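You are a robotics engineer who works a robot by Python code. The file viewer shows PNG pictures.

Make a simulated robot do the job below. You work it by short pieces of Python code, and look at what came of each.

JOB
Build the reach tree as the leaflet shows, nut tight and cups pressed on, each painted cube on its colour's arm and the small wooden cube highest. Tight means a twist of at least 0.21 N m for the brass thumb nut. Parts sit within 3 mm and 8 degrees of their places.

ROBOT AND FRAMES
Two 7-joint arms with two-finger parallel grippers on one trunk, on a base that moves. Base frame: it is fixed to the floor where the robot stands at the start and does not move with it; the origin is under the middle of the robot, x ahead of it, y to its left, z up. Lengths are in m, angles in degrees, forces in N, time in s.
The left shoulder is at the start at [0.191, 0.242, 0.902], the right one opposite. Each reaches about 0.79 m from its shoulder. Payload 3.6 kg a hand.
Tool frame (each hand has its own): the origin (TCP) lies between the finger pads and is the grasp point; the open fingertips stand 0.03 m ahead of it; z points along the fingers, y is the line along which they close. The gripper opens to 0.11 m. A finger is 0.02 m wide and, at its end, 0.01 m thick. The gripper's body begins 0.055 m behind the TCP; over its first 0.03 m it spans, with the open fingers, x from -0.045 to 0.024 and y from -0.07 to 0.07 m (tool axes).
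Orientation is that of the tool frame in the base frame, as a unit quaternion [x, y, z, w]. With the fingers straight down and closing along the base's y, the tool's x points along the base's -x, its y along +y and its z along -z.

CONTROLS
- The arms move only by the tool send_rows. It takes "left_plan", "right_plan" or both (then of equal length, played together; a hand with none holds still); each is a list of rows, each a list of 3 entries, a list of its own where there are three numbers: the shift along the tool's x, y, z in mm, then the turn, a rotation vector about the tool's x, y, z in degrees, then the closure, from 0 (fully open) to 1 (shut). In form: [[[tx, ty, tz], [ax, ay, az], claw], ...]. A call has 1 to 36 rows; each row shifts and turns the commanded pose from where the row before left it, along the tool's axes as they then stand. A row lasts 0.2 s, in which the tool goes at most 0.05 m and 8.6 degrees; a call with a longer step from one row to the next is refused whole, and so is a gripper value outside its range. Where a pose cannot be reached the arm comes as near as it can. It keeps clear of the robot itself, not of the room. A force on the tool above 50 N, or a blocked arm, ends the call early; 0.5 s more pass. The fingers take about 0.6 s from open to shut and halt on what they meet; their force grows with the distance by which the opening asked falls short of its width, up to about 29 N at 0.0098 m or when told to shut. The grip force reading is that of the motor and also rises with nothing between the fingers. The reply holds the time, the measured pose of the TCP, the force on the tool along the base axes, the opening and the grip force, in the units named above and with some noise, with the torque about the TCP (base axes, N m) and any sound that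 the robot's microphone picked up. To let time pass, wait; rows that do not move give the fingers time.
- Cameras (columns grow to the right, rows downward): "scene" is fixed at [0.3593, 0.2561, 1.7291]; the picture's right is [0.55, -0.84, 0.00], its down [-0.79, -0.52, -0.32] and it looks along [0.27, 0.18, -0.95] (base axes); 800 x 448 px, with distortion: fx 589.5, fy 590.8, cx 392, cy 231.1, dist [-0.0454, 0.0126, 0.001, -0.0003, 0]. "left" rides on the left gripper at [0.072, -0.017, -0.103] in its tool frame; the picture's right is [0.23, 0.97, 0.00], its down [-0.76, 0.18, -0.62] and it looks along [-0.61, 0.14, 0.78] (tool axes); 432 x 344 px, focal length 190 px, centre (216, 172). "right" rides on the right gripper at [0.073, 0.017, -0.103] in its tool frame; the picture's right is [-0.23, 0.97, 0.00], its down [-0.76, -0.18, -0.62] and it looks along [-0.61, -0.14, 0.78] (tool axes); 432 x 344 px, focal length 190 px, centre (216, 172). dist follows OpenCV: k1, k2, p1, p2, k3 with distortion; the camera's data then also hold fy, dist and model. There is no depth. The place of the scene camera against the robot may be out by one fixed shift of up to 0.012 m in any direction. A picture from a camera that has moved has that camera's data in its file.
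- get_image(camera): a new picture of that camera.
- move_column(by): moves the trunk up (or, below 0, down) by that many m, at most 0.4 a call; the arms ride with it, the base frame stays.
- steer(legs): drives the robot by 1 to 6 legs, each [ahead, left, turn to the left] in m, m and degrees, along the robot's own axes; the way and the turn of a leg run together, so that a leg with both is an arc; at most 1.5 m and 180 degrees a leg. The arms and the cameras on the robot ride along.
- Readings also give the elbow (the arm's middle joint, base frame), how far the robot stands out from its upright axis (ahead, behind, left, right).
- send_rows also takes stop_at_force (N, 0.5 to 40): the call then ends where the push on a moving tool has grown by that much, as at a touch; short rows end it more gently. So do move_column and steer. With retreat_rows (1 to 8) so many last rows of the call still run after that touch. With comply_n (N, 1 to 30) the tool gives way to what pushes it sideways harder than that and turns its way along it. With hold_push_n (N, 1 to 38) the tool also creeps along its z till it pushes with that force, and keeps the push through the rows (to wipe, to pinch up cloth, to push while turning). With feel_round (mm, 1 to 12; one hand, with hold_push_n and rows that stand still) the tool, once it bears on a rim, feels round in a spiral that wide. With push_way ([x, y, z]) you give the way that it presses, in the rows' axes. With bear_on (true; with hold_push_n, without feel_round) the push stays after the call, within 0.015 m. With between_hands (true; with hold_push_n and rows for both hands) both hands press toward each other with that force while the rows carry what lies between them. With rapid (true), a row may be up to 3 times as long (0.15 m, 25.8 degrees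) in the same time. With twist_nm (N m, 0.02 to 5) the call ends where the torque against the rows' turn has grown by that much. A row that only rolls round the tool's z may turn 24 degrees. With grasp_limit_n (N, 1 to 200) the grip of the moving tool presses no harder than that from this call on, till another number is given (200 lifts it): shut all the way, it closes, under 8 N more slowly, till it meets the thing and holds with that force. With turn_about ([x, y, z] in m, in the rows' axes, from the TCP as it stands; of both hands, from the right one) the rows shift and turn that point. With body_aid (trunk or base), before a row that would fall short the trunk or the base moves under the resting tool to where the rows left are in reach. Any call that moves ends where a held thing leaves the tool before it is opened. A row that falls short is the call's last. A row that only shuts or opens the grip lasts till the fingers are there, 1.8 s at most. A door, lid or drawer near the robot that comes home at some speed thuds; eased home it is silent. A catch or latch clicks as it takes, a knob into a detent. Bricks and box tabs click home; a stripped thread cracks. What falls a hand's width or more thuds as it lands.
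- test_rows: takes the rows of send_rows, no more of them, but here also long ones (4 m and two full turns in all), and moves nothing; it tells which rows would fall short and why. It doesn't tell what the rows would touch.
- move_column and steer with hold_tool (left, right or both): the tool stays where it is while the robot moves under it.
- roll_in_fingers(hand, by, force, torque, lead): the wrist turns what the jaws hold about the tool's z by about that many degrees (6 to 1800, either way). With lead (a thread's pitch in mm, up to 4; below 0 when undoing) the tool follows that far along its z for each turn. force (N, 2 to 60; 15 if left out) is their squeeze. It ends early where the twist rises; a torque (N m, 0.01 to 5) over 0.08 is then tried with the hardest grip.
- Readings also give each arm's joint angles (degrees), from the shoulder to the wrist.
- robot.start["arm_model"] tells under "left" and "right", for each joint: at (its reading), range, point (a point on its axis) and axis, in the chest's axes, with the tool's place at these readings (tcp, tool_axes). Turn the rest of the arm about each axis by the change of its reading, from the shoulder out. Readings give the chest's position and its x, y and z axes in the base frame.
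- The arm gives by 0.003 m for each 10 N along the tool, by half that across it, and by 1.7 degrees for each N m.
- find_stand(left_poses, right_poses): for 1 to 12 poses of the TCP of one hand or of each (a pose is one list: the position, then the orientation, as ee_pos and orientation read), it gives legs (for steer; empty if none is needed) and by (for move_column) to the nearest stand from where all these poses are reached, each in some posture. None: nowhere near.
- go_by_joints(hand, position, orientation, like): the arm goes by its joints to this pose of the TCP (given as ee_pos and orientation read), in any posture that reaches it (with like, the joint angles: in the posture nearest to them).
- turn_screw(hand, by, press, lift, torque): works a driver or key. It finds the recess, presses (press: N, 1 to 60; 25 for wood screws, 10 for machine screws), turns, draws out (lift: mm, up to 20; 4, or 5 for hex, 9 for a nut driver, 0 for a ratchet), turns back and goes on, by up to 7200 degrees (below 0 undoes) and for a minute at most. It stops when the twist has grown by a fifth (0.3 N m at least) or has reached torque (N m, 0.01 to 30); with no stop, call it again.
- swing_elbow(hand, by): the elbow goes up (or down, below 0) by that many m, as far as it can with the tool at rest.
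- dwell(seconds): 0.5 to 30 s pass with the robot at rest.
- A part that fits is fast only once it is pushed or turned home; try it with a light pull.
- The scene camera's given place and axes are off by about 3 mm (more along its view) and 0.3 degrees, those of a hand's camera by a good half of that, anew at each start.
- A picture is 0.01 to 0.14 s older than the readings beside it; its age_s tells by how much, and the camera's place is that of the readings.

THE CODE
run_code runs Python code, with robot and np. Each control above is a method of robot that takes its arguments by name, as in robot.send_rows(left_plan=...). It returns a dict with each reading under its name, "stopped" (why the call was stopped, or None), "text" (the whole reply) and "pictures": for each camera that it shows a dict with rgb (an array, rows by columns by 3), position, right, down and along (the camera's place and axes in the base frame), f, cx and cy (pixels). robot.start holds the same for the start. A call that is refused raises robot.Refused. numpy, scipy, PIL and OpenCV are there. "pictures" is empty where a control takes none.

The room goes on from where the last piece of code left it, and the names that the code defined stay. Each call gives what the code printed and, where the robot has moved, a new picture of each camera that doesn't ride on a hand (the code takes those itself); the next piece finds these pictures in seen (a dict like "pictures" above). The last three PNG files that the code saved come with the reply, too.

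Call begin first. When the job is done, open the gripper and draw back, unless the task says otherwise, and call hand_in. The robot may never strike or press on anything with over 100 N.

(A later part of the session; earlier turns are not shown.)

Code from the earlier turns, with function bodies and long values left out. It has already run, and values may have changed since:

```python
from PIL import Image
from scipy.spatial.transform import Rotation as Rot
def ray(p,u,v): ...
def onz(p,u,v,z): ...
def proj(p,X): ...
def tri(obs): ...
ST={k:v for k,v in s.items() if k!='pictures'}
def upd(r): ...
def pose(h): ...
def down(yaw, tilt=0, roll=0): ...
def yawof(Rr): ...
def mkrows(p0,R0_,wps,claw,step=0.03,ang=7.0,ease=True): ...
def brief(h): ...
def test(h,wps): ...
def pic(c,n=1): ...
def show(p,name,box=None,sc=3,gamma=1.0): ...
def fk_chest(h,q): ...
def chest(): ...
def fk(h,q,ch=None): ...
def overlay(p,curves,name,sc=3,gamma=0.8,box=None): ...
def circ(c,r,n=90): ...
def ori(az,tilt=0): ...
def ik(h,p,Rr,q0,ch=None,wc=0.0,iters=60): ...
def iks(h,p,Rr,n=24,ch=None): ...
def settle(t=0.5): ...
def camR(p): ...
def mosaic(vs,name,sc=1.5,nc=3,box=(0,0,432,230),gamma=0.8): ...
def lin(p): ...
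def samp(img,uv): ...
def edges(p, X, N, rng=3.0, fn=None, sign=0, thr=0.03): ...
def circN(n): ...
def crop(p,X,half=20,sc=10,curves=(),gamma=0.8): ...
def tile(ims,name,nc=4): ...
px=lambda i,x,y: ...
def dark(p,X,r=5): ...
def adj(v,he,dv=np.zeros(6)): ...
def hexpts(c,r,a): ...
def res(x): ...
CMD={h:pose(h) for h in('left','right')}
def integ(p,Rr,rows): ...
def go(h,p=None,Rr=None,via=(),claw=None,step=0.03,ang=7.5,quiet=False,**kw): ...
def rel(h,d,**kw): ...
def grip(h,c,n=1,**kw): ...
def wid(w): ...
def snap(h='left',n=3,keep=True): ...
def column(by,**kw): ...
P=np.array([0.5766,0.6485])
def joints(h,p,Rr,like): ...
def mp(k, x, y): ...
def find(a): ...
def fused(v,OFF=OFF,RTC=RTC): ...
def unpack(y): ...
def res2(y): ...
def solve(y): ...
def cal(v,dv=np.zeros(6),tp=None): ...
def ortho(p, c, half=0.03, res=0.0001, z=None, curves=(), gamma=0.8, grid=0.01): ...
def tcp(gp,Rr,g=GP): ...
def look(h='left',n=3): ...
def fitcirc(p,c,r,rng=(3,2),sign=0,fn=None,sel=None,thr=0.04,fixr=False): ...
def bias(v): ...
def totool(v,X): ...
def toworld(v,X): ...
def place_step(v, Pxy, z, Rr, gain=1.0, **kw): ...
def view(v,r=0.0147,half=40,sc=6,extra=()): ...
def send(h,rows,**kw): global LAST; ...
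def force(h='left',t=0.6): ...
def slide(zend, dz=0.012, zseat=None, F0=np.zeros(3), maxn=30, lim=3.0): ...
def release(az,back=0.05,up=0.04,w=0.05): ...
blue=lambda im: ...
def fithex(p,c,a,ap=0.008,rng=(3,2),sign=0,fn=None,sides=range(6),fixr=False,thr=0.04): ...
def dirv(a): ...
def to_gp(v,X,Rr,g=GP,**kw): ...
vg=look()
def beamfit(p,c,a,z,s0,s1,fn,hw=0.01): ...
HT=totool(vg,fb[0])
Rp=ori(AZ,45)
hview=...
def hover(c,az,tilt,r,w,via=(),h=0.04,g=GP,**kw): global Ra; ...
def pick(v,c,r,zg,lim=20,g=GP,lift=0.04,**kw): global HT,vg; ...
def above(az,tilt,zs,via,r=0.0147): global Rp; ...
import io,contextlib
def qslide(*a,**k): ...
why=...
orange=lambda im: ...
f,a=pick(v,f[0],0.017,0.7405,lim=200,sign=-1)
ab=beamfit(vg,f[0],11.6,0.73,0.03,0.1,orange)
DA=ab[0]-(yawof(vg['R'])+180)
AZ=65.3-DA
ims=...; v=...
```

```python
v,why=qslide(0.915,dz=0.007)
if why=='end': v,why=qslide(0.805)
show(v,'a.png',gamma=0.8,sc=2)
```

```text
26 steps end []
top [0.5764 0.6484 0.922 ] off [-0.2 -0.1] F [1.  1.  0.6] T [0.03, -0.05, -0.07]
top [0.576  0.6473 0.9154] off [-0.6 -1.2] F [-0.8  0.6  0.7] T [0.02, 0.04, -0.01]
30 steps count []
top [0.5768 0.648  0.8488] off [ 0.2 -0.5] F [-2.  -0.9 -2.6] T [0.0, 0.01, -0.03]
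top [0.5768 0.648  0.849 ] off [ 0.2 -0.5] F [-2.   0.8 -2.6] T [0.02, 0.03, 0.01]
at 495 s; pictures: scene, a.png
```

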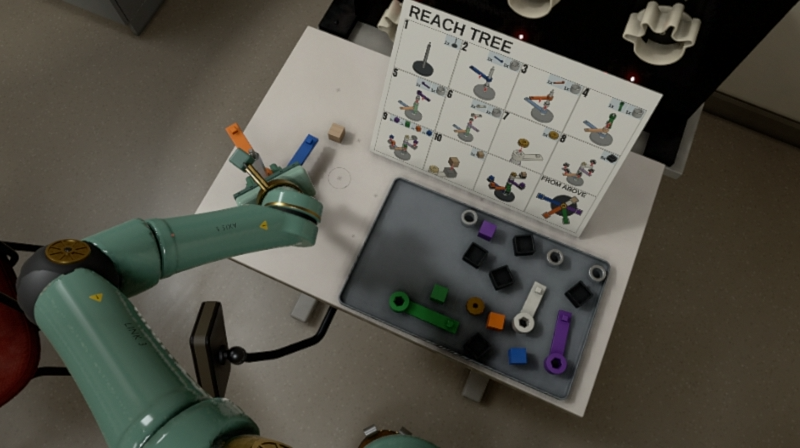

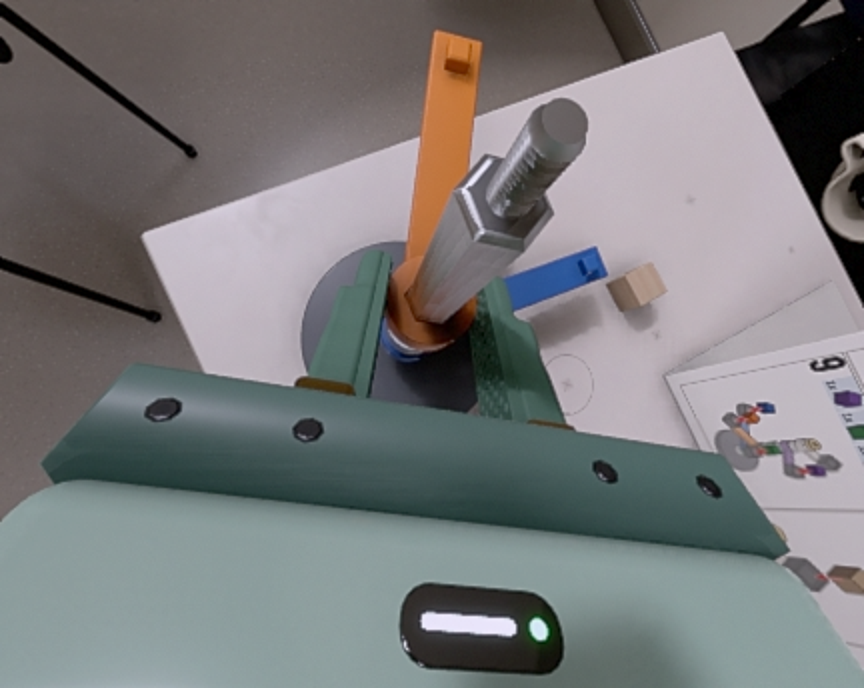

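```python
def slide(zend,dz=0.012,zseat=None,F0=np.zeros(3),maxn=30,lim=4.0):
    for i in range(maxn):
        v=look(n=1);c=toworld(v,HT);F=force()-F0
        print('top',c,'off',np.round((c[:2]-P)*1000,1),'F',np.round(F,1),'T',ST['left_ft_torque'])
        if c[2]<zend+0.001:return v,'end'
        lat=np.linalg.norm(F[:2])
        if F[2]>1.5 and F[2]>lat:return v,'bears'
        if lat>0.8: d=np.clip(F[:2]*0.00017,-0.0007,0.0007)
        else: d=np.clip((P-c[:2])*0.25,-0.0003,0.0003)
        step=0.001 if lat>3.5 else min(dz,max(c[2]-zend,0))
        go('left',CMD['left'][0]+np.r_[d,-step],quiet=True,step=0.003,stop_at_force=lim)
    return v,'count'
v,why=slide(0.805,maxn=12);print(why)
show(v,'a.png',gamma=0.8,sc=2)
```

```text
top [0.5773 0.6479 0.8493] off [ 0.7 -0.6] F [ 1.   1.7 -1.3] T [0.07, 0.02, 0.01]
top [0.5772 0.648  0.8369] off [ 0.6 -0.5] F [ 3.2 -0.3  1.6] T [0.07, -0.07, -0.06]
top [0.5765 0.6485 0.8246] off [-0.1  0. ] F [-0.3 -0.1 -0.4] T [0.01, 0.0, -0.01]
top [0.5765 0.6479 0.8148] off [-0.1 -0.6] F [ 1.  -2.3  1. ] T [0.01, -0.07, -0.08]
  >> stopped in row 3 (left hand): the force on the tool changed by as much as was asked;  []
top [0.5766 0.6478 0.8147] off [-0.  -0.7] F [-0.6 -1.5  1.1] T [-0.03, 0.03, -0.03]
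  >> stopped in row 3 (left hand): the force on the tool changed by as much as was asked;  []
top [0.577  0.6478 0.8142] off [ 0.4 -0.7] F [1.7 0.6 1.7] T [0.12, -0.04, -0.02]
  >> stopped in row 3 (left hand): the force on the tool changed by as much as was asked;  []
top [0.5771 0.6477 0.8141] off [ 0.5 -0.8] F [2.  2.1 1.9] T [0.1, -0.08, -0.03]
  >> stopped in row 3 (left hand): the force on the tool changed by as much as was asked;  []
top [0.5771 0.6477 0.8141] off [ 0.5 -0.8] F [2.1 2.5 2.2] T [0.08, -0.07, -0.04]
  >> stopped in row 3 (left hand): the force on the tool changed by as much as was asked;  []
top [0.5769 0.6484 0.814 ] off [ 0.3 -0.1] F [2.1 2.4 1.8] T [0.09, -0.02, -0.04]
  >> stopped in row 3 (left hand): the force on the tool changed by as much as was asked;  []
top [0.5766 0.6482 0.8141] off [-0.  -0.3] F [1.8 2.5 1.6] T [0.11, 0.01, 0.02]
  >> stopped in row 3 (left hand): the force on the tool changed by as much as was asked;  []
top [0.5773 0.6489 0.8141] off [0.7 0.4] F [1.  2.3 2.6] T [0.1, -0.05, -0.01]
bears
at 520 s; pictures: scene, a.png
```

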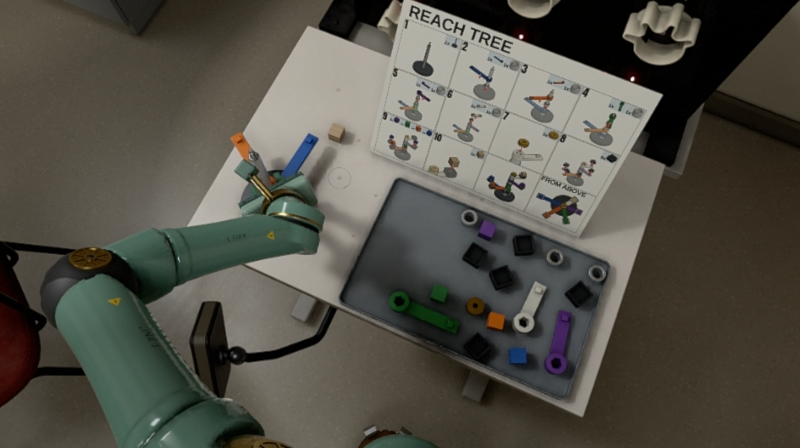

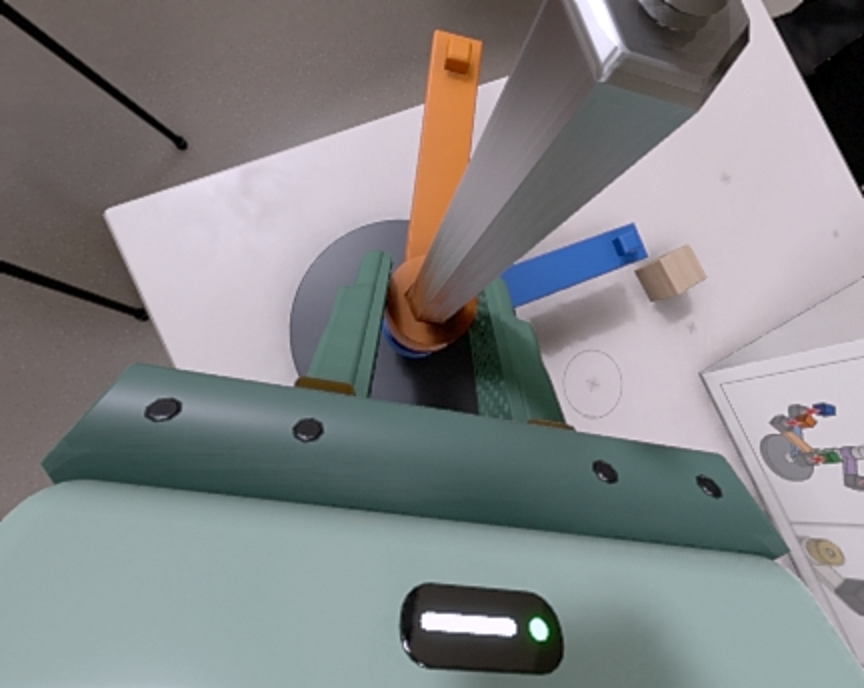

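```python
def slide(zseat,dz=0.012,zend=None,maxn=30,lim=4.0):
    zend=zend or zseat-0.006;st=None
    for i in range(maxn):
        v=look(n=1);c=toworld(v,HT);F=force()
        print('top',c,'off',np.round((c[:2]-P)*1000,1),'F',np.round(F,1),'T',ST['left_ft_torque'])
        if c[2]<zend+0.001:return v,'end'
        lat=np.linalg.norm(F[:2])
        if abs(c[2]-zseat)<0.002 and st and F[2]>0.5:return v,'seated'
        if F[2]>1.5 and F[2]>lat:return v,'bears'
        if lat>0.8: d=np.clip(F[:2]*0.00017,-0.0007,0.0007)
        else: d=np.clip((P-c[:2])*0.25,-0.0003,0.0003)
        step=0.001 if lat>3.5 else min(dz,max(c[2]-zend,0))
        st=go('left',CMD['left'][0]+np.r_[d,-step],quiet=True,step=0.003,stop_at_force=lim)['stopped']
    return v,'count'
release(AZ,back=0.05,up=0.04,w=0.055)
v=look();show(v,'a.png',gamma=0.8,box=(60,0,380,230),sc=3)
go('left',tcp([0.66,0.40,0.96],ori(0,45)),ori(0,45),via=[(tcp([0.57,0.54,0.9],ori(40,45)),ori(40,45))])
column(-0.1)
v,f=hover([0.7454,0.3377,0.740],-68,45,0.0147,0.036,via=[(tcp([0.70,0.35,0.85],ori(-68,45)),ori(-68,45))],sign=-1)
```

```text
grip 0.0551 0.1 [0.2, -0.9, 0.3]
left p=[0.6459 0.3971 0.9711] yaw=179.8 z=[ 0.707  0.    -0.707] F=[0.9, -1.2, -0.3] T=[0.05, 0.01, -0.01] w=0.0551 g=0.1 t=526.7 err [ 0.  -2.9 -3. ] [ 0.2 -0.  -0.2] el [0.31 0.6  1.18]
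column None [-0.28, 0.483] [0.2579, 0.0599, 1.1666] [0.9861, 0.0045, -0.1659]
left p=[0.6444 0.399  0.8747] yaw=179.8 z=[ 0.709 -0.002 -0.705] F=[-0.4, 0.3, -0.2] T=[0.01, -0.01, 0.02] w=0.0551 g=0.2 t=528.4
right p=[ 0.5621 -0.1588  1.2516] yaw=-119.9 z=[ 0.003 -0.005 -1.   ] F=[0.4, -0.2, -0.5] T=[-0.02, -0.05, -0.01] w=0.1101 g=0.0 t=528.4
left hand would fall short: row 1, 2, 3 (row 1: joint 7 at its end (1 is at the shoulder); short by 0.027 m and 29.0 degrees; another posture of the arm reaches the last pose; with body_aid the robot looks for a place from which the rows are in reach)
Traceback (most recent call last):
  File "code51", line 20, in <module>
    v,f=hover([0.7454,0.3377,0.740],-68,45,0.0147,0.036,via=[(tcp([0.70,0.35,0.85],ori(-68,45)),ori(-68,45))],sign=-1)
        ~~~~~^^^^^^^^^^^^^^^^^^^^^^^^^^^^^^^^^^^^^^^^^^^^^^^^^^^^^^^^^^^^^^^^^^^^^^^^^^^^^^^^^^^^^^^^^^^^^^^^^^^^^^^^^
  File "code44", line 9, in hover
    if 'every' not in t: print(t);raise Exception('reach')
                                  ^^^^^^^^^^^^^^^^^^^^^^^^
Exception: reach
at 528 s; pictures: scene, a.png
```

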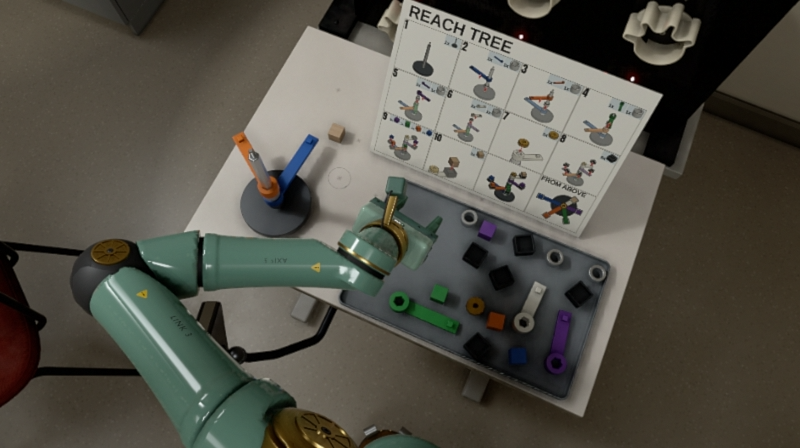

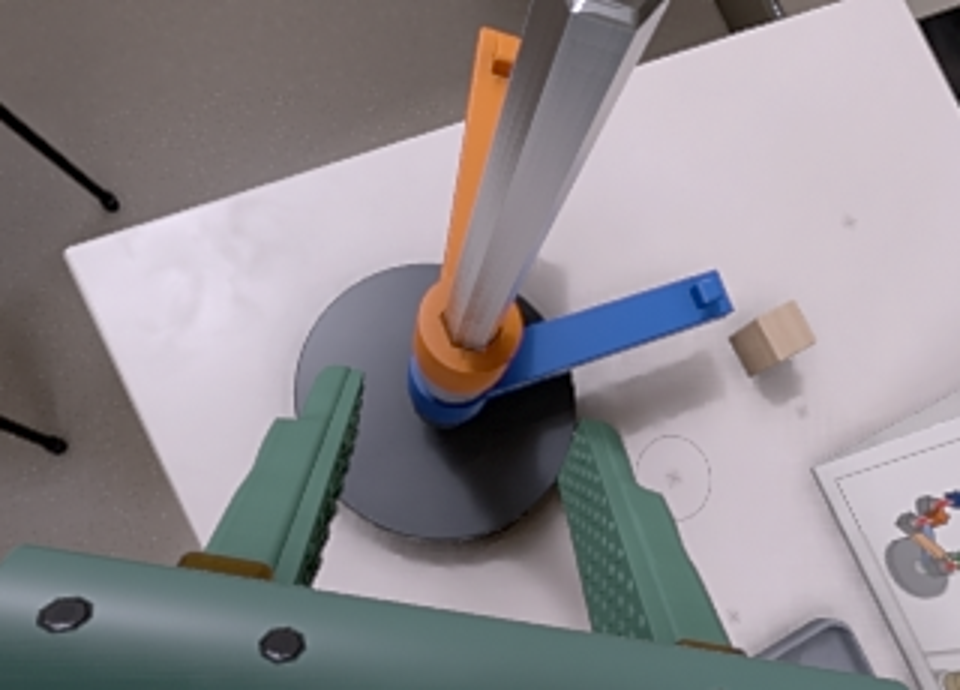

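```python
v,f=hover([0.7647,0.1718,0.740],5,45,0.0147,0.039,via=[(tcp([0.72,0.2,0.84],ori(5,45)),ori(5,45))],sign=-1)
Image.fromarray(ortho(v,[0.76,0.17,0.740],(0.07,0.13),0.0002)).save('a.png')
```

```text
left p=[0.7513 0.1718 0.7932] yaw=-175.0 z=[ 0.703  0.061 -0.709] F=[-0.8, 1.6, 0.7] T=[0.03, -0.05, 0.0] w=0.0388 g=0.0 t=531.4 err [ 0.7  1.2 -0.9] [-0.1  0.1  0. ] el [0.46 0.4  0.93]
(array([0.7653, 0.1722, 0.74  ]), np.float64(0.014799838605252393), 120, 0.14) [44.9, 23.5, -63.9, 98.5, 27.1, -91.0, -83.5]
at 532 s; pictures: scene, b.png, a.png
```

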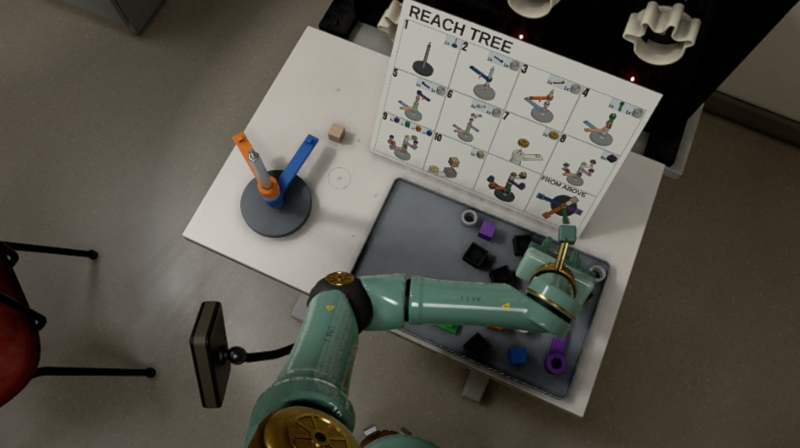

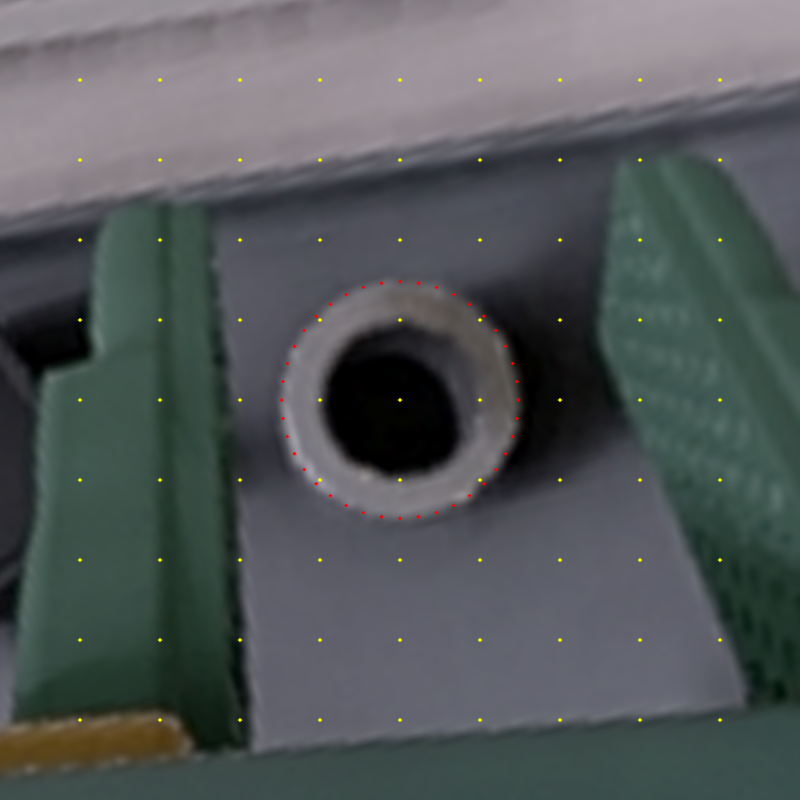

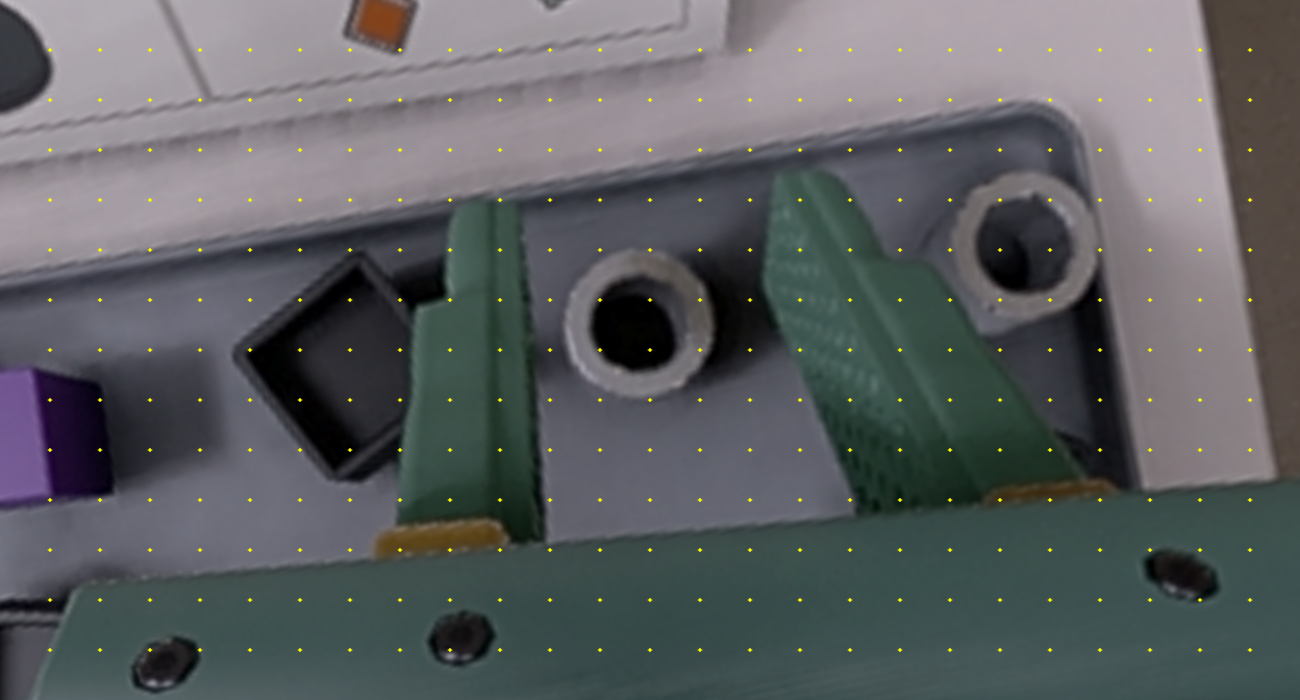

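```python
grip('left',wid(0.0355));v=look()
f,a=pick(v,f[0]+[0,-0.0008,0],0.0147,0.740,sign=-1)
rel('left',[0,0,0.05],step=0.015)
assert 0.027<ST['left_gripper_width']<0.030
go('left',tcp([0.69,0.25,0.92],ori(5,45)),ori(5,45))
go('left',tcp([0.66,0.42,0.96],ori(20,45)),ori(20,45))
tile([a],'a.png',1)
```

```text
grip 0.0359 0.0 [-0.9, -0.7, -0.2]
[0.7667 0.1702 0.7519]
at [0.7678 0.1718 0.7401] [0.3 0.1 0.4]
grip 0.028 19.8 [0.1, -0.2, 2.0]
(array([0.765 , 0.1719, 0.74  ]), np.float64(0.014728152373167982), 103, 0.19) HT [-0.0024  0.0003  0.0182]
left p=[0.7537 0.1703 0.8039] yaw=-174.7 z=[ 0.705  0.067 -0.706] F=[-0.1, 0.7, -0.6] T=[0.0, 0.01, 0.02] w=0.0279 g=19.1 t=540.8 err [ 3.8  1.4 -1. ] [ 0.2 -0.1  0.3] el [0.46 0.4  0.93]
left p=[0.6774 0.2472 0.9324] yaw=-174.7 z=[ 0.705  0.067 -0.706] F=[-0.3, 0.0, 0.1] T=[-0.01, 0.01, -0.03] w=0.0279 g=18.6 t=542.7 err [ 1.5 -1.6 -1.7] [ 0.2 -0.1  0.3] el [0.43 0.48 0.95]
left p=[0.6509 0.4176 0.9745] yaw=-159.9 z=[ 0.664  0.242 -0.707] F=[-0.7, 0.4, -1.0] T=[0.01, 0.04, -0.01] w=0.0279 g=19.3 t=544.5 err [4.2 2.4 0.4] [-0.1 -0.   0.1] el [0.34 0.59 1.05]
at 544 s; pictures: scene, a.png
```

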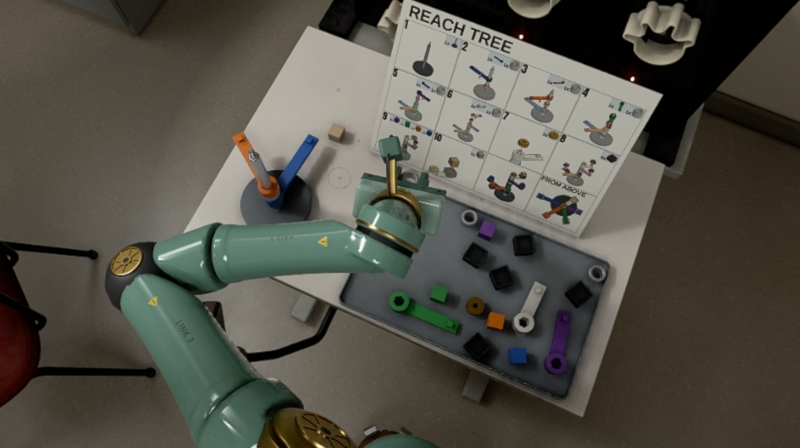

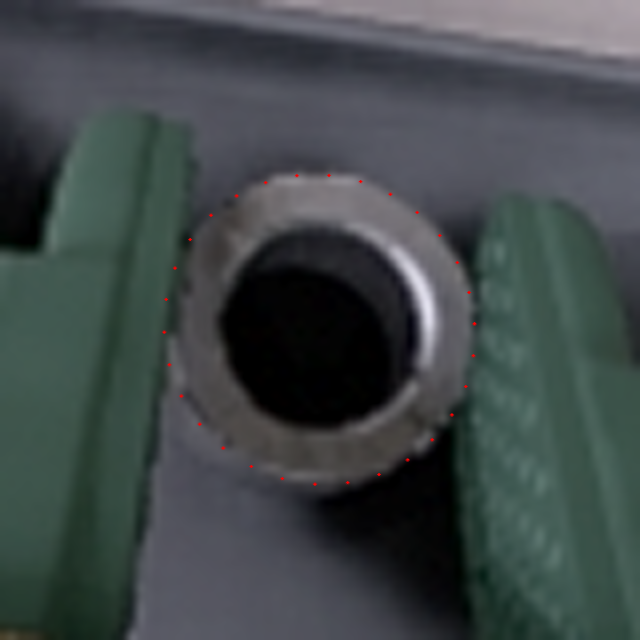

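```python
def resync(h='left'):
    v=look(h,1);CMD[h]=(v['P'].copy(),Rot.concatenate([v['R'],CMD[h][1]]).mean())
resync()
v,ims=above(50,45,[0.968,0.956,0.948],[(tcp([0.61,0.56,0.99],ori(40,45)),ori(40,45))])
tile(ims,'a.png',2)
```

```text
left p=[0.5653 0.6393 1.0043] yaw=-129.9 z=[ 0.454  0.541 -0.708] F=[-0.4, -0.5, 0.5] T=[-0.01, -0.01, 0.0] w=0.0279 g=19.1 t=547.5 err [-3.9 -0.8 -0.2] [-0.1 -0.1  0.1] el [0.25 0.58 1.31]
left p=[0.5665 0.6359 0.98  ] yaw=-130.2 z=[ 0.458  0.537 -0.709] F=[0.0, -0.2, 0.3] T=[-0.01, 0.02, -0.03] w=0.0279 g=19.3 t=548.6 err [-2.7 -4.2 -2.5] [-0.2 -0.1 -0.2] el [0.25 0.59 1.29]
top [0.5743 0.6482 0.9565] off [-2.3 -0.3] F [0.4, 0.6, -0.1] T [0.0, 0.02, -0.03] w 0.0279 
top [0.5762 0.6476 0.9479] off [-0.4 -0.9] F [0.1, -0.1, -0.5] T [0.02, -0.02, 0.01] w 0.0279
at 553 s; pictures: scene, a.png
```

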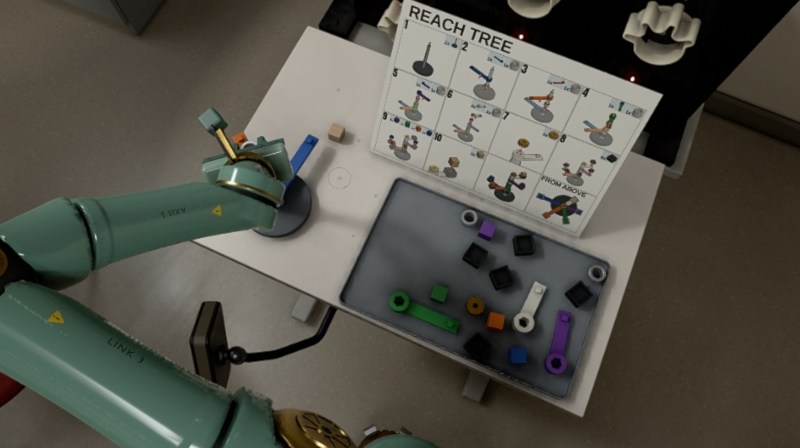

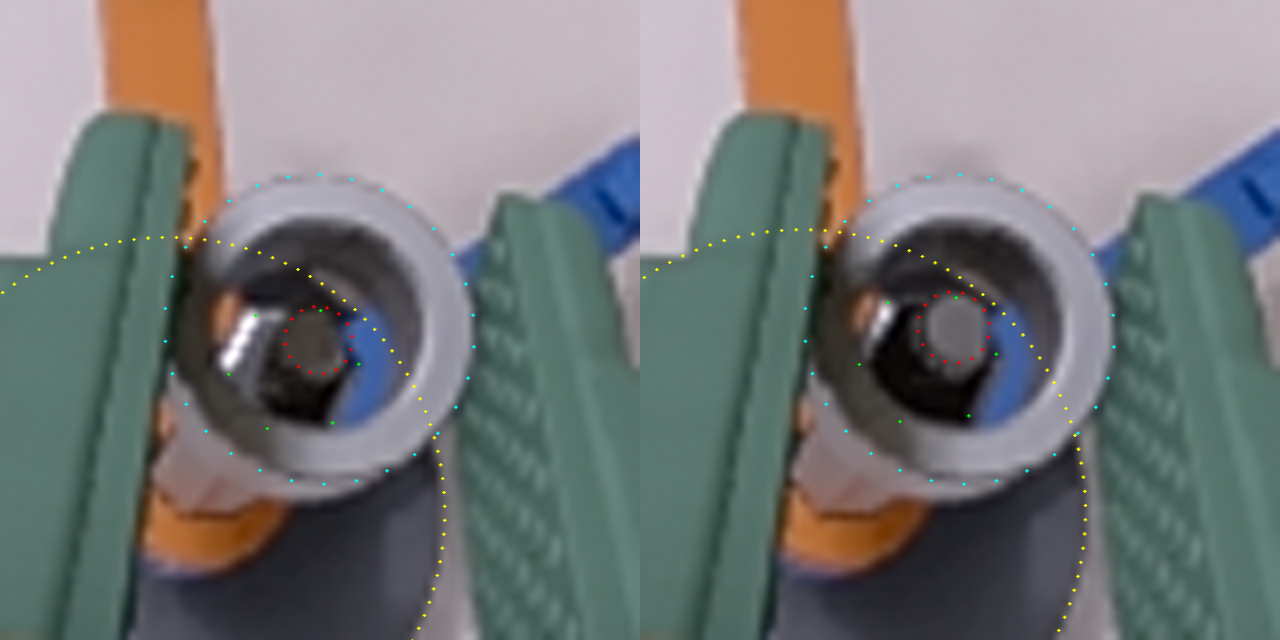

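```python
v,why=qslide(0.83,dz=0.008,zend=0.915)
if why=='end': v,why=qslide(0.8302)
show(v,'a.png',gamma=0.8,sc=2)
print(ST['left_joint angles'],ST['left_elbow'])
cG=np.array([0.5465,0.359,0.744])
for name,p,Rr in [('g-80',tcp(cG,ori(-80,45)),ori(-80,45)),('g-50',tcp(cG,ori(-50,45)),ori(-50,45)),('g-50 t30',tcp(cG,ori(-50,30)),ori(-50,30)),('p125 top',tcp([*P,0.99],ori(125,45)),ori(125,45)),('p155 top',tcp([*P,0.99],ori(155,45)),ori(155,45)),('p155 top t30',tcp([*P,0.99],ori(155,30)),ori(155,30))]:
    print(name)
    for m,q,el in [o for o in iks('left',p,Rr,n=20) if o[1][1]>15][:6]: print('   ',round(m),np.round(q),np.round(el,2))
```

```text
7 steps end []
top [0.5766 0.6493 0.9164] off [-0.   0.8] F [ 1.1 -0.1 -0.7] T [0.02, 0.01, 0.02]
top [0.5766 0.6488 0.9149] off [-0.   0.3] F [ 0.2 -0.1 -0.5] T [0.0, 0.04, 0.0]
9 steps seated []
top [0.5774 0.6481 0.8312] off [ 0.8 -0.4] F [-0.3  0.1  0.2] T [0.02, -0.01, 0.02]
top [0.5772 0.6487 0.8296] off [0.6 0.2] F [-0.4  0.1  0.8] T [0.0, 0.04, 0.0]
[21.7, 96.7, -56.9, 117.3, 32.5, -64.7, -44.6] [0.2866, 0.6159, 1.1786]
g-80
    40 [  -6.   30.   14.  104.  112. -108.  131.] [0.23 0.46 0.9 ]
    40 [   1.   69.  -27.  104.  -85.   55. -101.] [0.28 0.59 1.04]
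    39 [  -8.   39.    7.  104. -125.   95. -111.] [0.23 0.5  0.93]
    35 [  70.   77. -112.  104.  -46.   34. -116.] [0.35 0.6  1.11]
    22 [ 48.  78. -86. 103. 142. -38.  89.] [0.34 0.6  1.09]
    4 [  95.   72. -143.  104.  -24.   29. -132.] [0.39 0.59 1.13]
g-50
    27 [  51.   83. -100.  117.  128.    2.  101.] [0.32 0.61 1.11]
    27 [  64.   82. -114.  117.  -72.   -4.  -55.] [0.33 0.61 1.12]
    27 [  43.   83.  -91.  117.   -1.   -1. -128.] [0.31 0.61 1.11]
    27 [ -20.   26.   17.  117. -134.   78.  -83.] [0.16 0.44 0.91]
    27 [ -26.   58.   -2.  117. -110.   38.  -58.] [0.2  0.56 1.01]
    23 [  6.  81. -50. 117.  81.  -7. 149.] [0.29 0.61 1.09]
g-50 t30
    22 [  61.   81. -102.  122. -140.   27.    2.] [0.33 0.61 1.11]
    20 [ -17.   46.    1.  122. -144.   72.  -53.] [0.21 0.53 0.96]
    5 [  49.   81.  -89.  122.   56.  -29. -167.] [0.32 0.61 1.11]
p125 top
    23 [ -30.  124.   11.   96. -129.  114.  108.] [0.41 0.56 1.28]
    14 [ 126.   73. -128.   96.  132. -150.   24.] [0.39 0.59 1.2 ]
    0 [ 133.   71. -137.   96. -164.  144.   86.] [0.39 0.59 1.21]
p155 top
    18 [ -43.  129.   16.   72. -116.  126.  110.] [0.45 0.54 1.26]
    10 [ 126.   62. -137.   72.  154. -150.   38.] [0.43 0.57 1.22]
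    7 [ -41.  138.    1.   72.  157. -112.    6.] [0.47 0.51 1.29]
    7 [ 128.   61. -140.   72. -146.  147.   97.] [0.44 0.57 1.22]
p155 top t30
    29 [ -31.  118.   17.   80. -116.  119.  116.] [0.4  0.57 1.26]
    19 [ -31.  119.   15.   80.  145. -117.   14.] [0.4  0.57 1.27]
    18 [ 125.   74. -121.   80.  146. -146.   36.] [0.38 0.6  1.2 ]
    18 [ 130.   72. -129.   80. -146.  142.  102.] [0.38 0.59 1.21]
at 590 s; pictures: scene, a.png
```

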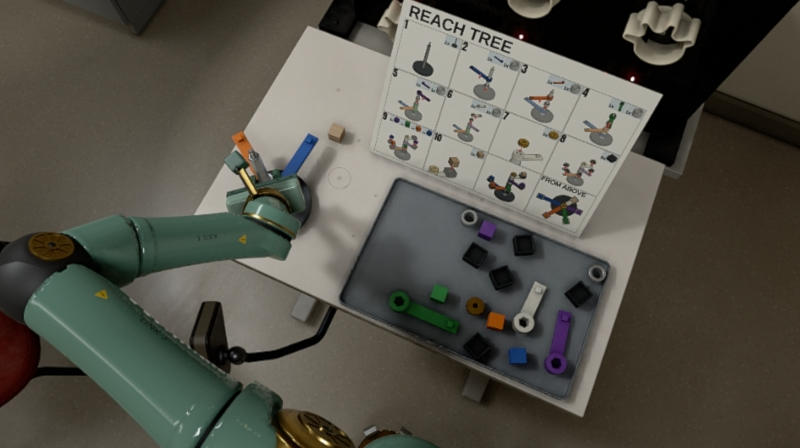

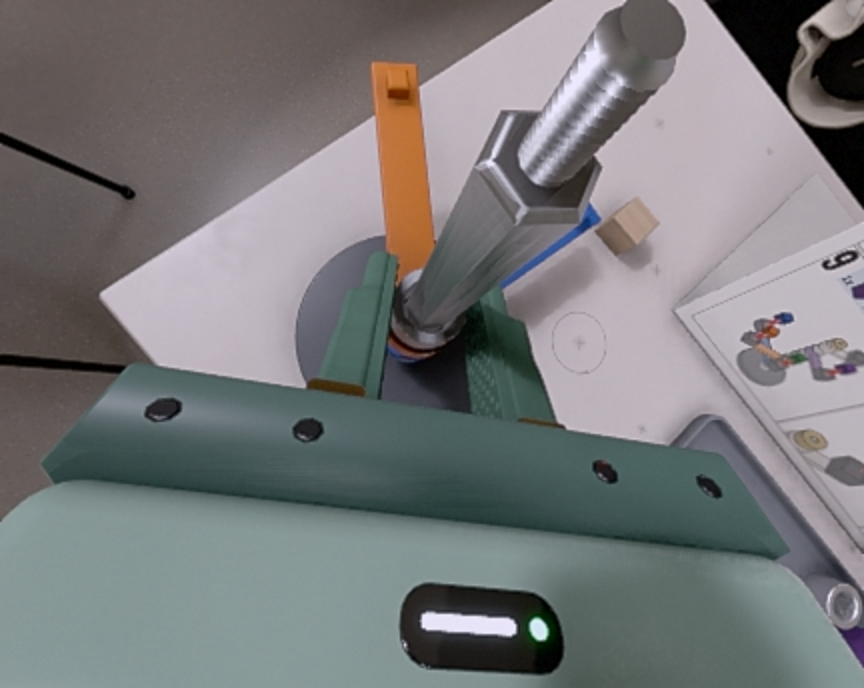

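```python
release(50,back=0.05,up=0.04,w=0.05)
v=look();show(v,'a.png',gamma=0.8,box=(60,0,380,230),sc=3)
go('left',tcp([0.60,0.50,0.91],ori(60,40)),ori(60,40));resync()
Ra=ori(80,33);Rq=ori(285,33)
wps=[(tcp([0.56,0.38,0.84],Ra),Ra),(tcp(cG,Ra),Ra),(tcp(cG+[0,0,0.1],Ra),Ra),(tcp([0.6,0.42,0.95],ori(130,15)),ori(130,15)),(tcp([0.6,0.47,1.0],ori(200,5)),ori(200,5)),(tcp([0.59,0.55,1.0],ori(260,20)),ori(260,20)),(tcp([*P,0.99],Rq),Rq),(tcp([*P,0.85],Rq),Rq)]
print(test('left',wps))
def simq(h,wps,q=None,wc=0.15):
    q=np.array(q if q is not None else ST[h+'_joint angles']);p0,R0_=CMD[h]
    for p1,R1 in wps:
        rv=(R0_.inv()*R1).as_rotvec()
        for t in np.linspace(0,1,7)[1:]:
            q,e=ik(h,p0+(np.array(p1)-p0)*t,R0_*Rot.from_rotvec(rv*t),q,wc=wc,iters=14)
        p0,R0_=np.array(p1),R1;pts=fk(h,q)[2]
        print(np.round(q),round(e,4),'el',np.round(pts[3],2),'wr',np.round(pts[5],2))
simq('left',wps)
```

```text
grip 0.05 0.0 [-0.4, 0.7, 0.3]
left p=[0.5924 0.4865 0.9264] yaw=-119.8 z=[ 0.321  0.558 -0.765] F=[0.8, 0.7, -0.4] T=[0.01, 0.01, -0.04] w=0.05 g=0.0 t=595.5 err [-1.2 -2.4  1.1] [-0.  -0.1  0.2] el [0.34 0.6  1.08]
every row is in reach
[  77.   54.  -97.  131.  108. -144.   35.] 0.0 el [0.46 0.54 1.08] wr [0.54 0.27 1.02]
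[  68.   46. -105.  119.   87. -128.   30.] 0.0 el [0.47 0.51 1.03] wr [0.53 0.25 0.92]
[  89.   49. -112.  133.  108. -135.   40.] 0.0 el [0.5  0.52 1.11] wr [0.53 0.25 1.02]
[ 107.   66. -101.  117.  134. -124.   43.] 0.0 el [0.43 0.58 1.18] wr [0.63 0.38 1.15]
[ 116.   80. -100.  112.  140. -121.   94.] 0.0 el [0.36 0.6  1.18] wr [0.62 0.48 1.21]
[ 111.   88.  -96.   93.  152. -120.  127.] 0.0 el [0.31 0.61 1.17] wr [0.6  0.62 1.2 ]
[ 102.   92.  -92.   68.  162. -117.  122.] 0.0 el [0.3  0.62 1.16] wr [0.55 0.76 1.17]
[ 78.  85. -96.  60. 163. -91.  93.] 0.0 el [0.33 0.61 1.14] wr [0.55 0.76 1.03]
at 596 s; pictures: scene, a.png
```

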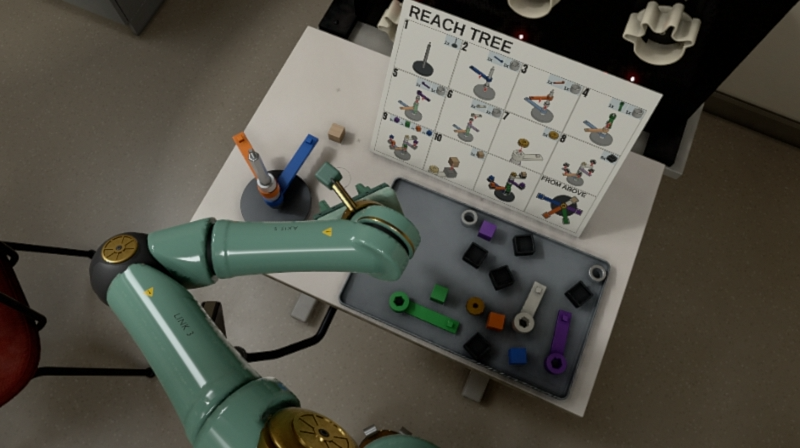

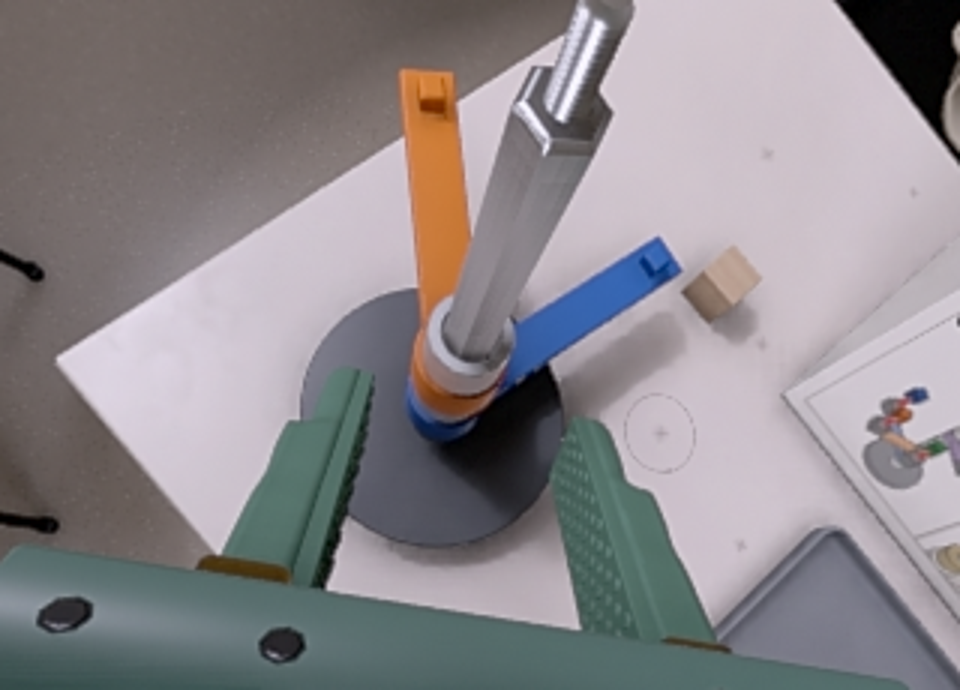

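```python
green=lambda im:im[...,1]-im[...,0]
v,f=hover(cG,80,33,0.017,0.045,via=[wps[0]],sign=-1)
print(fithex(v,f[0],-80,sign=1),beamfit(v,f[0],-80,0.73,0.022,0.04,green))
show(v,'a.png',gamma=0.8,box=(60,0,380,230),sc=3)
```

```text
left p=[0.543  0.3473 0.8016] yaw=-99.9 z=[ 0.091  0.535 -0.84 ] F=[-0.5, 0.2, 0.2] T=[-0.02, -0.02, -0.01] w=0.0451 g=0.1 t=598.3 err [-1.6 -1.   0.8] [-0.1  0.1  0.1] el [0.47 0.52 1.03]
(array([0.5456, 0.3589, 0.744 ]), np.float64(0.016947629094897148), 55, 0.07) [66.1, 48.5, -96.6, 125.8, 98.5, -142.3, 37.1]
(array([0.5456, 0.3595, 0.744 ]), np.float64(0.00837), np.float64(-79.4), 54, 0.11) (np.float64(-80.3), np.float64(0.0109), 39)
at 599 s; pictures: scene, b.png, a.png
```

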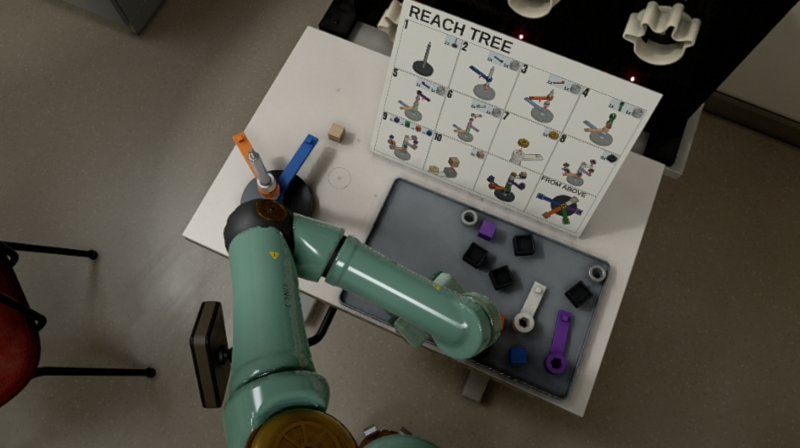

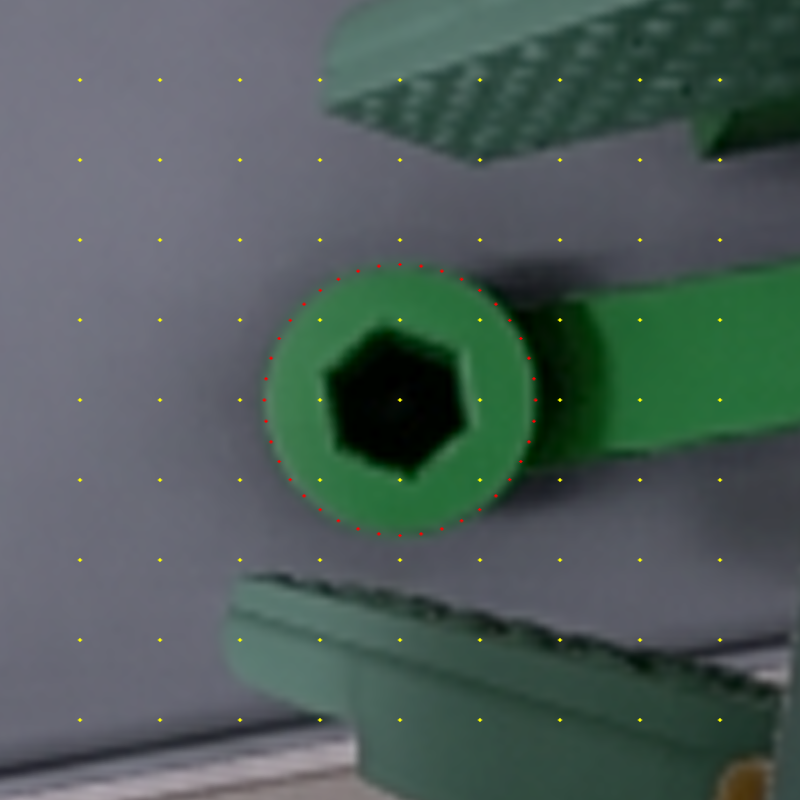

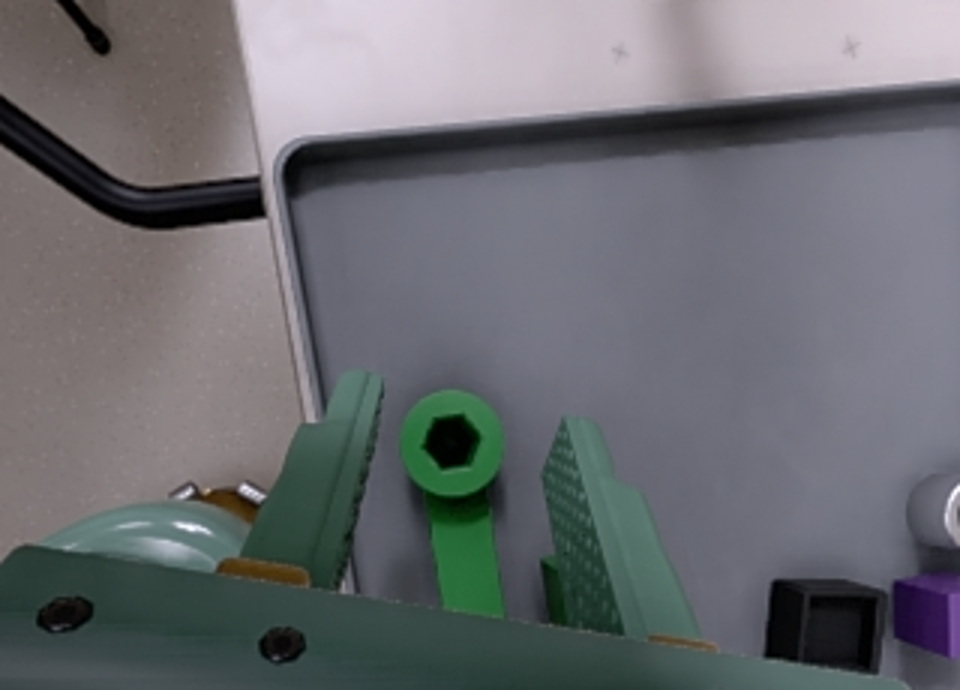

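```python
def above(az,tilt,zs,via,r=0.0147):
    global Rp
    Rp=ori(az,tilt);wps=list(via)+[(tcp([*P,0.99],Rp,HT),Rp)]
    t=test('left',wps)
    if 'every' not in t: print(t);raise Exception('reach')
    go('left',*wps[-1],via=wps[:-1])
    v=look(n=1);v,st=place_step(v,P,zs[0],Rp,gain=1.0,step=0.006,stop_at_force=3);ims=[]
    for z in zs[1:]:
        v,st=place_step(v,P,z,Rp,gain=0.6,step=0.002,stop_at_force=2.5);ims.append(view(v,r,40,8))
        if st:break
    print(ST['left_joint angles'],np.degrees((v['R']*Rp.inv()).as_rotvec()))
    return v,ims
f,a=pick(v,f[0],0.017,0.7405,lim=200,sign=-1)
ab=beamfit(vg,f[0],-80,0.73,0.022,0.04,green);fh=fithex(vg,f[0],-80,sign=1);DA=(ab[0]+fh[2])/2-(yawof(vg['R'])+180);print(ab,DA,fh)
rel('left',[0,0,0.05],step=0.012)
assert 0.031<ST['left_gripper_width']<0.035
AZ=125.3-DA;print(AZ)
v,ims=above(AZ,33,[0.974,0.961,0.952],wps[2:6],0.017)
tile([a,ims[0],hview(v)],'a.png',3)
```

```text
[0.5451 0.3585 0.7511]
at [0.5458 0.3588 0.7397] [-1.  -0.3  0.6]
grip 0.0324 28.8 [0.2, -0.1, -0.3]
(array([0.5467, 0.3589, 0.744 ]), np.float64(0.016914709121073217), 87, 0.11) HT [0.0022 0.0001 0.0166]
(np.float64(-80.3), np.float64(0.0111), 34) -160.58113611469653 (array([0.5467, 0.3595, 0.744 ]), np.float64(0.00848), np.float64(-80.6), 54, 0.12)
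left p=[0.5431 0.3486 0.8068] yaw=-99.9 z=[ 0.091  0.535 -0.84 ] F=[-0.2, 0.1, 0.6] T=[0.02, -0.02, -0.01] w=0.0324 g=29.6 t=607.1 err [-2.3 -1.6 -0.9] [-0.1  0.1  0.1] el [0.46 0.52 1.04]
285.8811361146965
  >> stopped in row 12 (left hand): the held thing left the tool; the commanded pose is now the measured one []
left p=[0.5882 0.3996 0.9449] yaw=-60.9 z=[-0.135  0.289 -0.948] F=[0.6, 0.2, -0.4] T=[0.02, 0.01, 0.0] w=0.0 g=19.8 t=609.8 err [  14.5 -259.4  -57.8] [   9.9  -18.8 -165.7] el [0.44 0.57 1.15]
top [0.583  0.6307 0.9752] off [  6.4 -17.8] F [-0.1, 0.3, -0.5] T [-0.02, 0.02, -0.01] w 0.0 
top [0.58   0.6412 0.9622] off [ 3.4 -7.3] F [-0.2, 0.3, 0.3] T [-0.01, -0.01, -0.02] w 0.0 
  >> stopped in row 3 (left hand): the force on the tool changed by as much as was asked;  []
top [0.58   0.6419 0.9597] off [ 3.4 -6.6] F [-0.2, -0.7, 0.1] T [-0.01, -0.01, 0.02] w 0.0 stopped
[101.0, 92.1, -97.6, 70.2, 159.1, -107.5, 116.0] [0.0729 0.1617 0.1714]
at 627 s; pictures: scene, a.png
```

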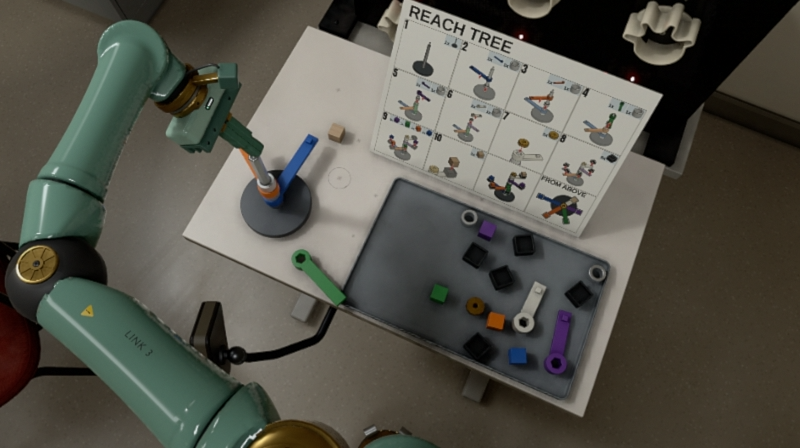

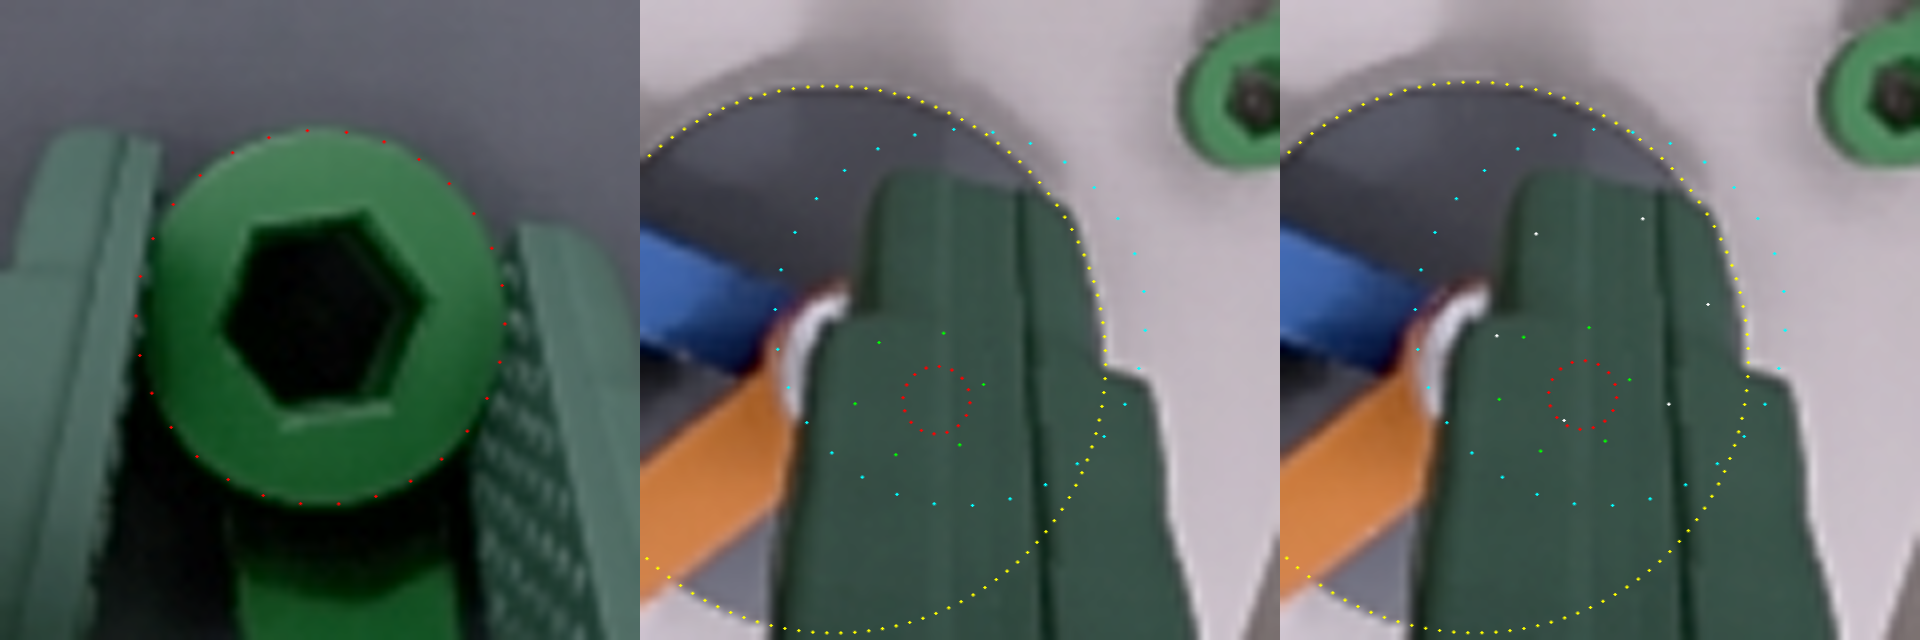

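```python
_send=send
def send(h,rows,**kw):
    r=_send(h,rows,**kw)
    if r['stopped'] and 'as much as was asked' not in r['stopped'] and 'twist_nm' not in kw and 'hold_push_n' not in kw: raise Exception('stopped: '+r['stopped'])
    return r
rel('left',[0,0,0.04],step=0.01)
grip('left',0)
go('left',tcp([0.55,0.56,1.0],ori(260,20)),ori(260,20))
v=look();show(v,'a.png',gamma=0.8,box=(0,0,432,230),sc=3)
S=pic('scene',3);show(S,'b.png',box=(220,180,400,340),sc=6,gamma=0.8)
```

```text
left p=[0.5745 0.6519 1.0128] yaw=106.1 z=[ 0.149 -0.522 -0.84 ] F=[-0.3, -0.4, 0.8] T=[0.0, 0.0, -0.04] w=0.0 g=19.9 t=627.8 err [-2.5 -1.  -0.7] [0.1 0.1 0.2] el [0.29 0.61 1.16]
grip 0.1102 0.0 [0.2, 0.2, 0.1]
left p=[0.549  0.5643 1.0202] yaw=80.5 z=[-0.056 -0.336 -0.94 ] F=[-0.4, -0.3, 0.0] T=[0.01, -0.03, -0.01] w=0.1102 g=0.0 t=630.2 err [-2.2 -2.4  1.4] [ 0.1 -0.   0.5] el [0.27 0.62 1.16]
at 631 s; pictures: scene, a.png, b.png
```

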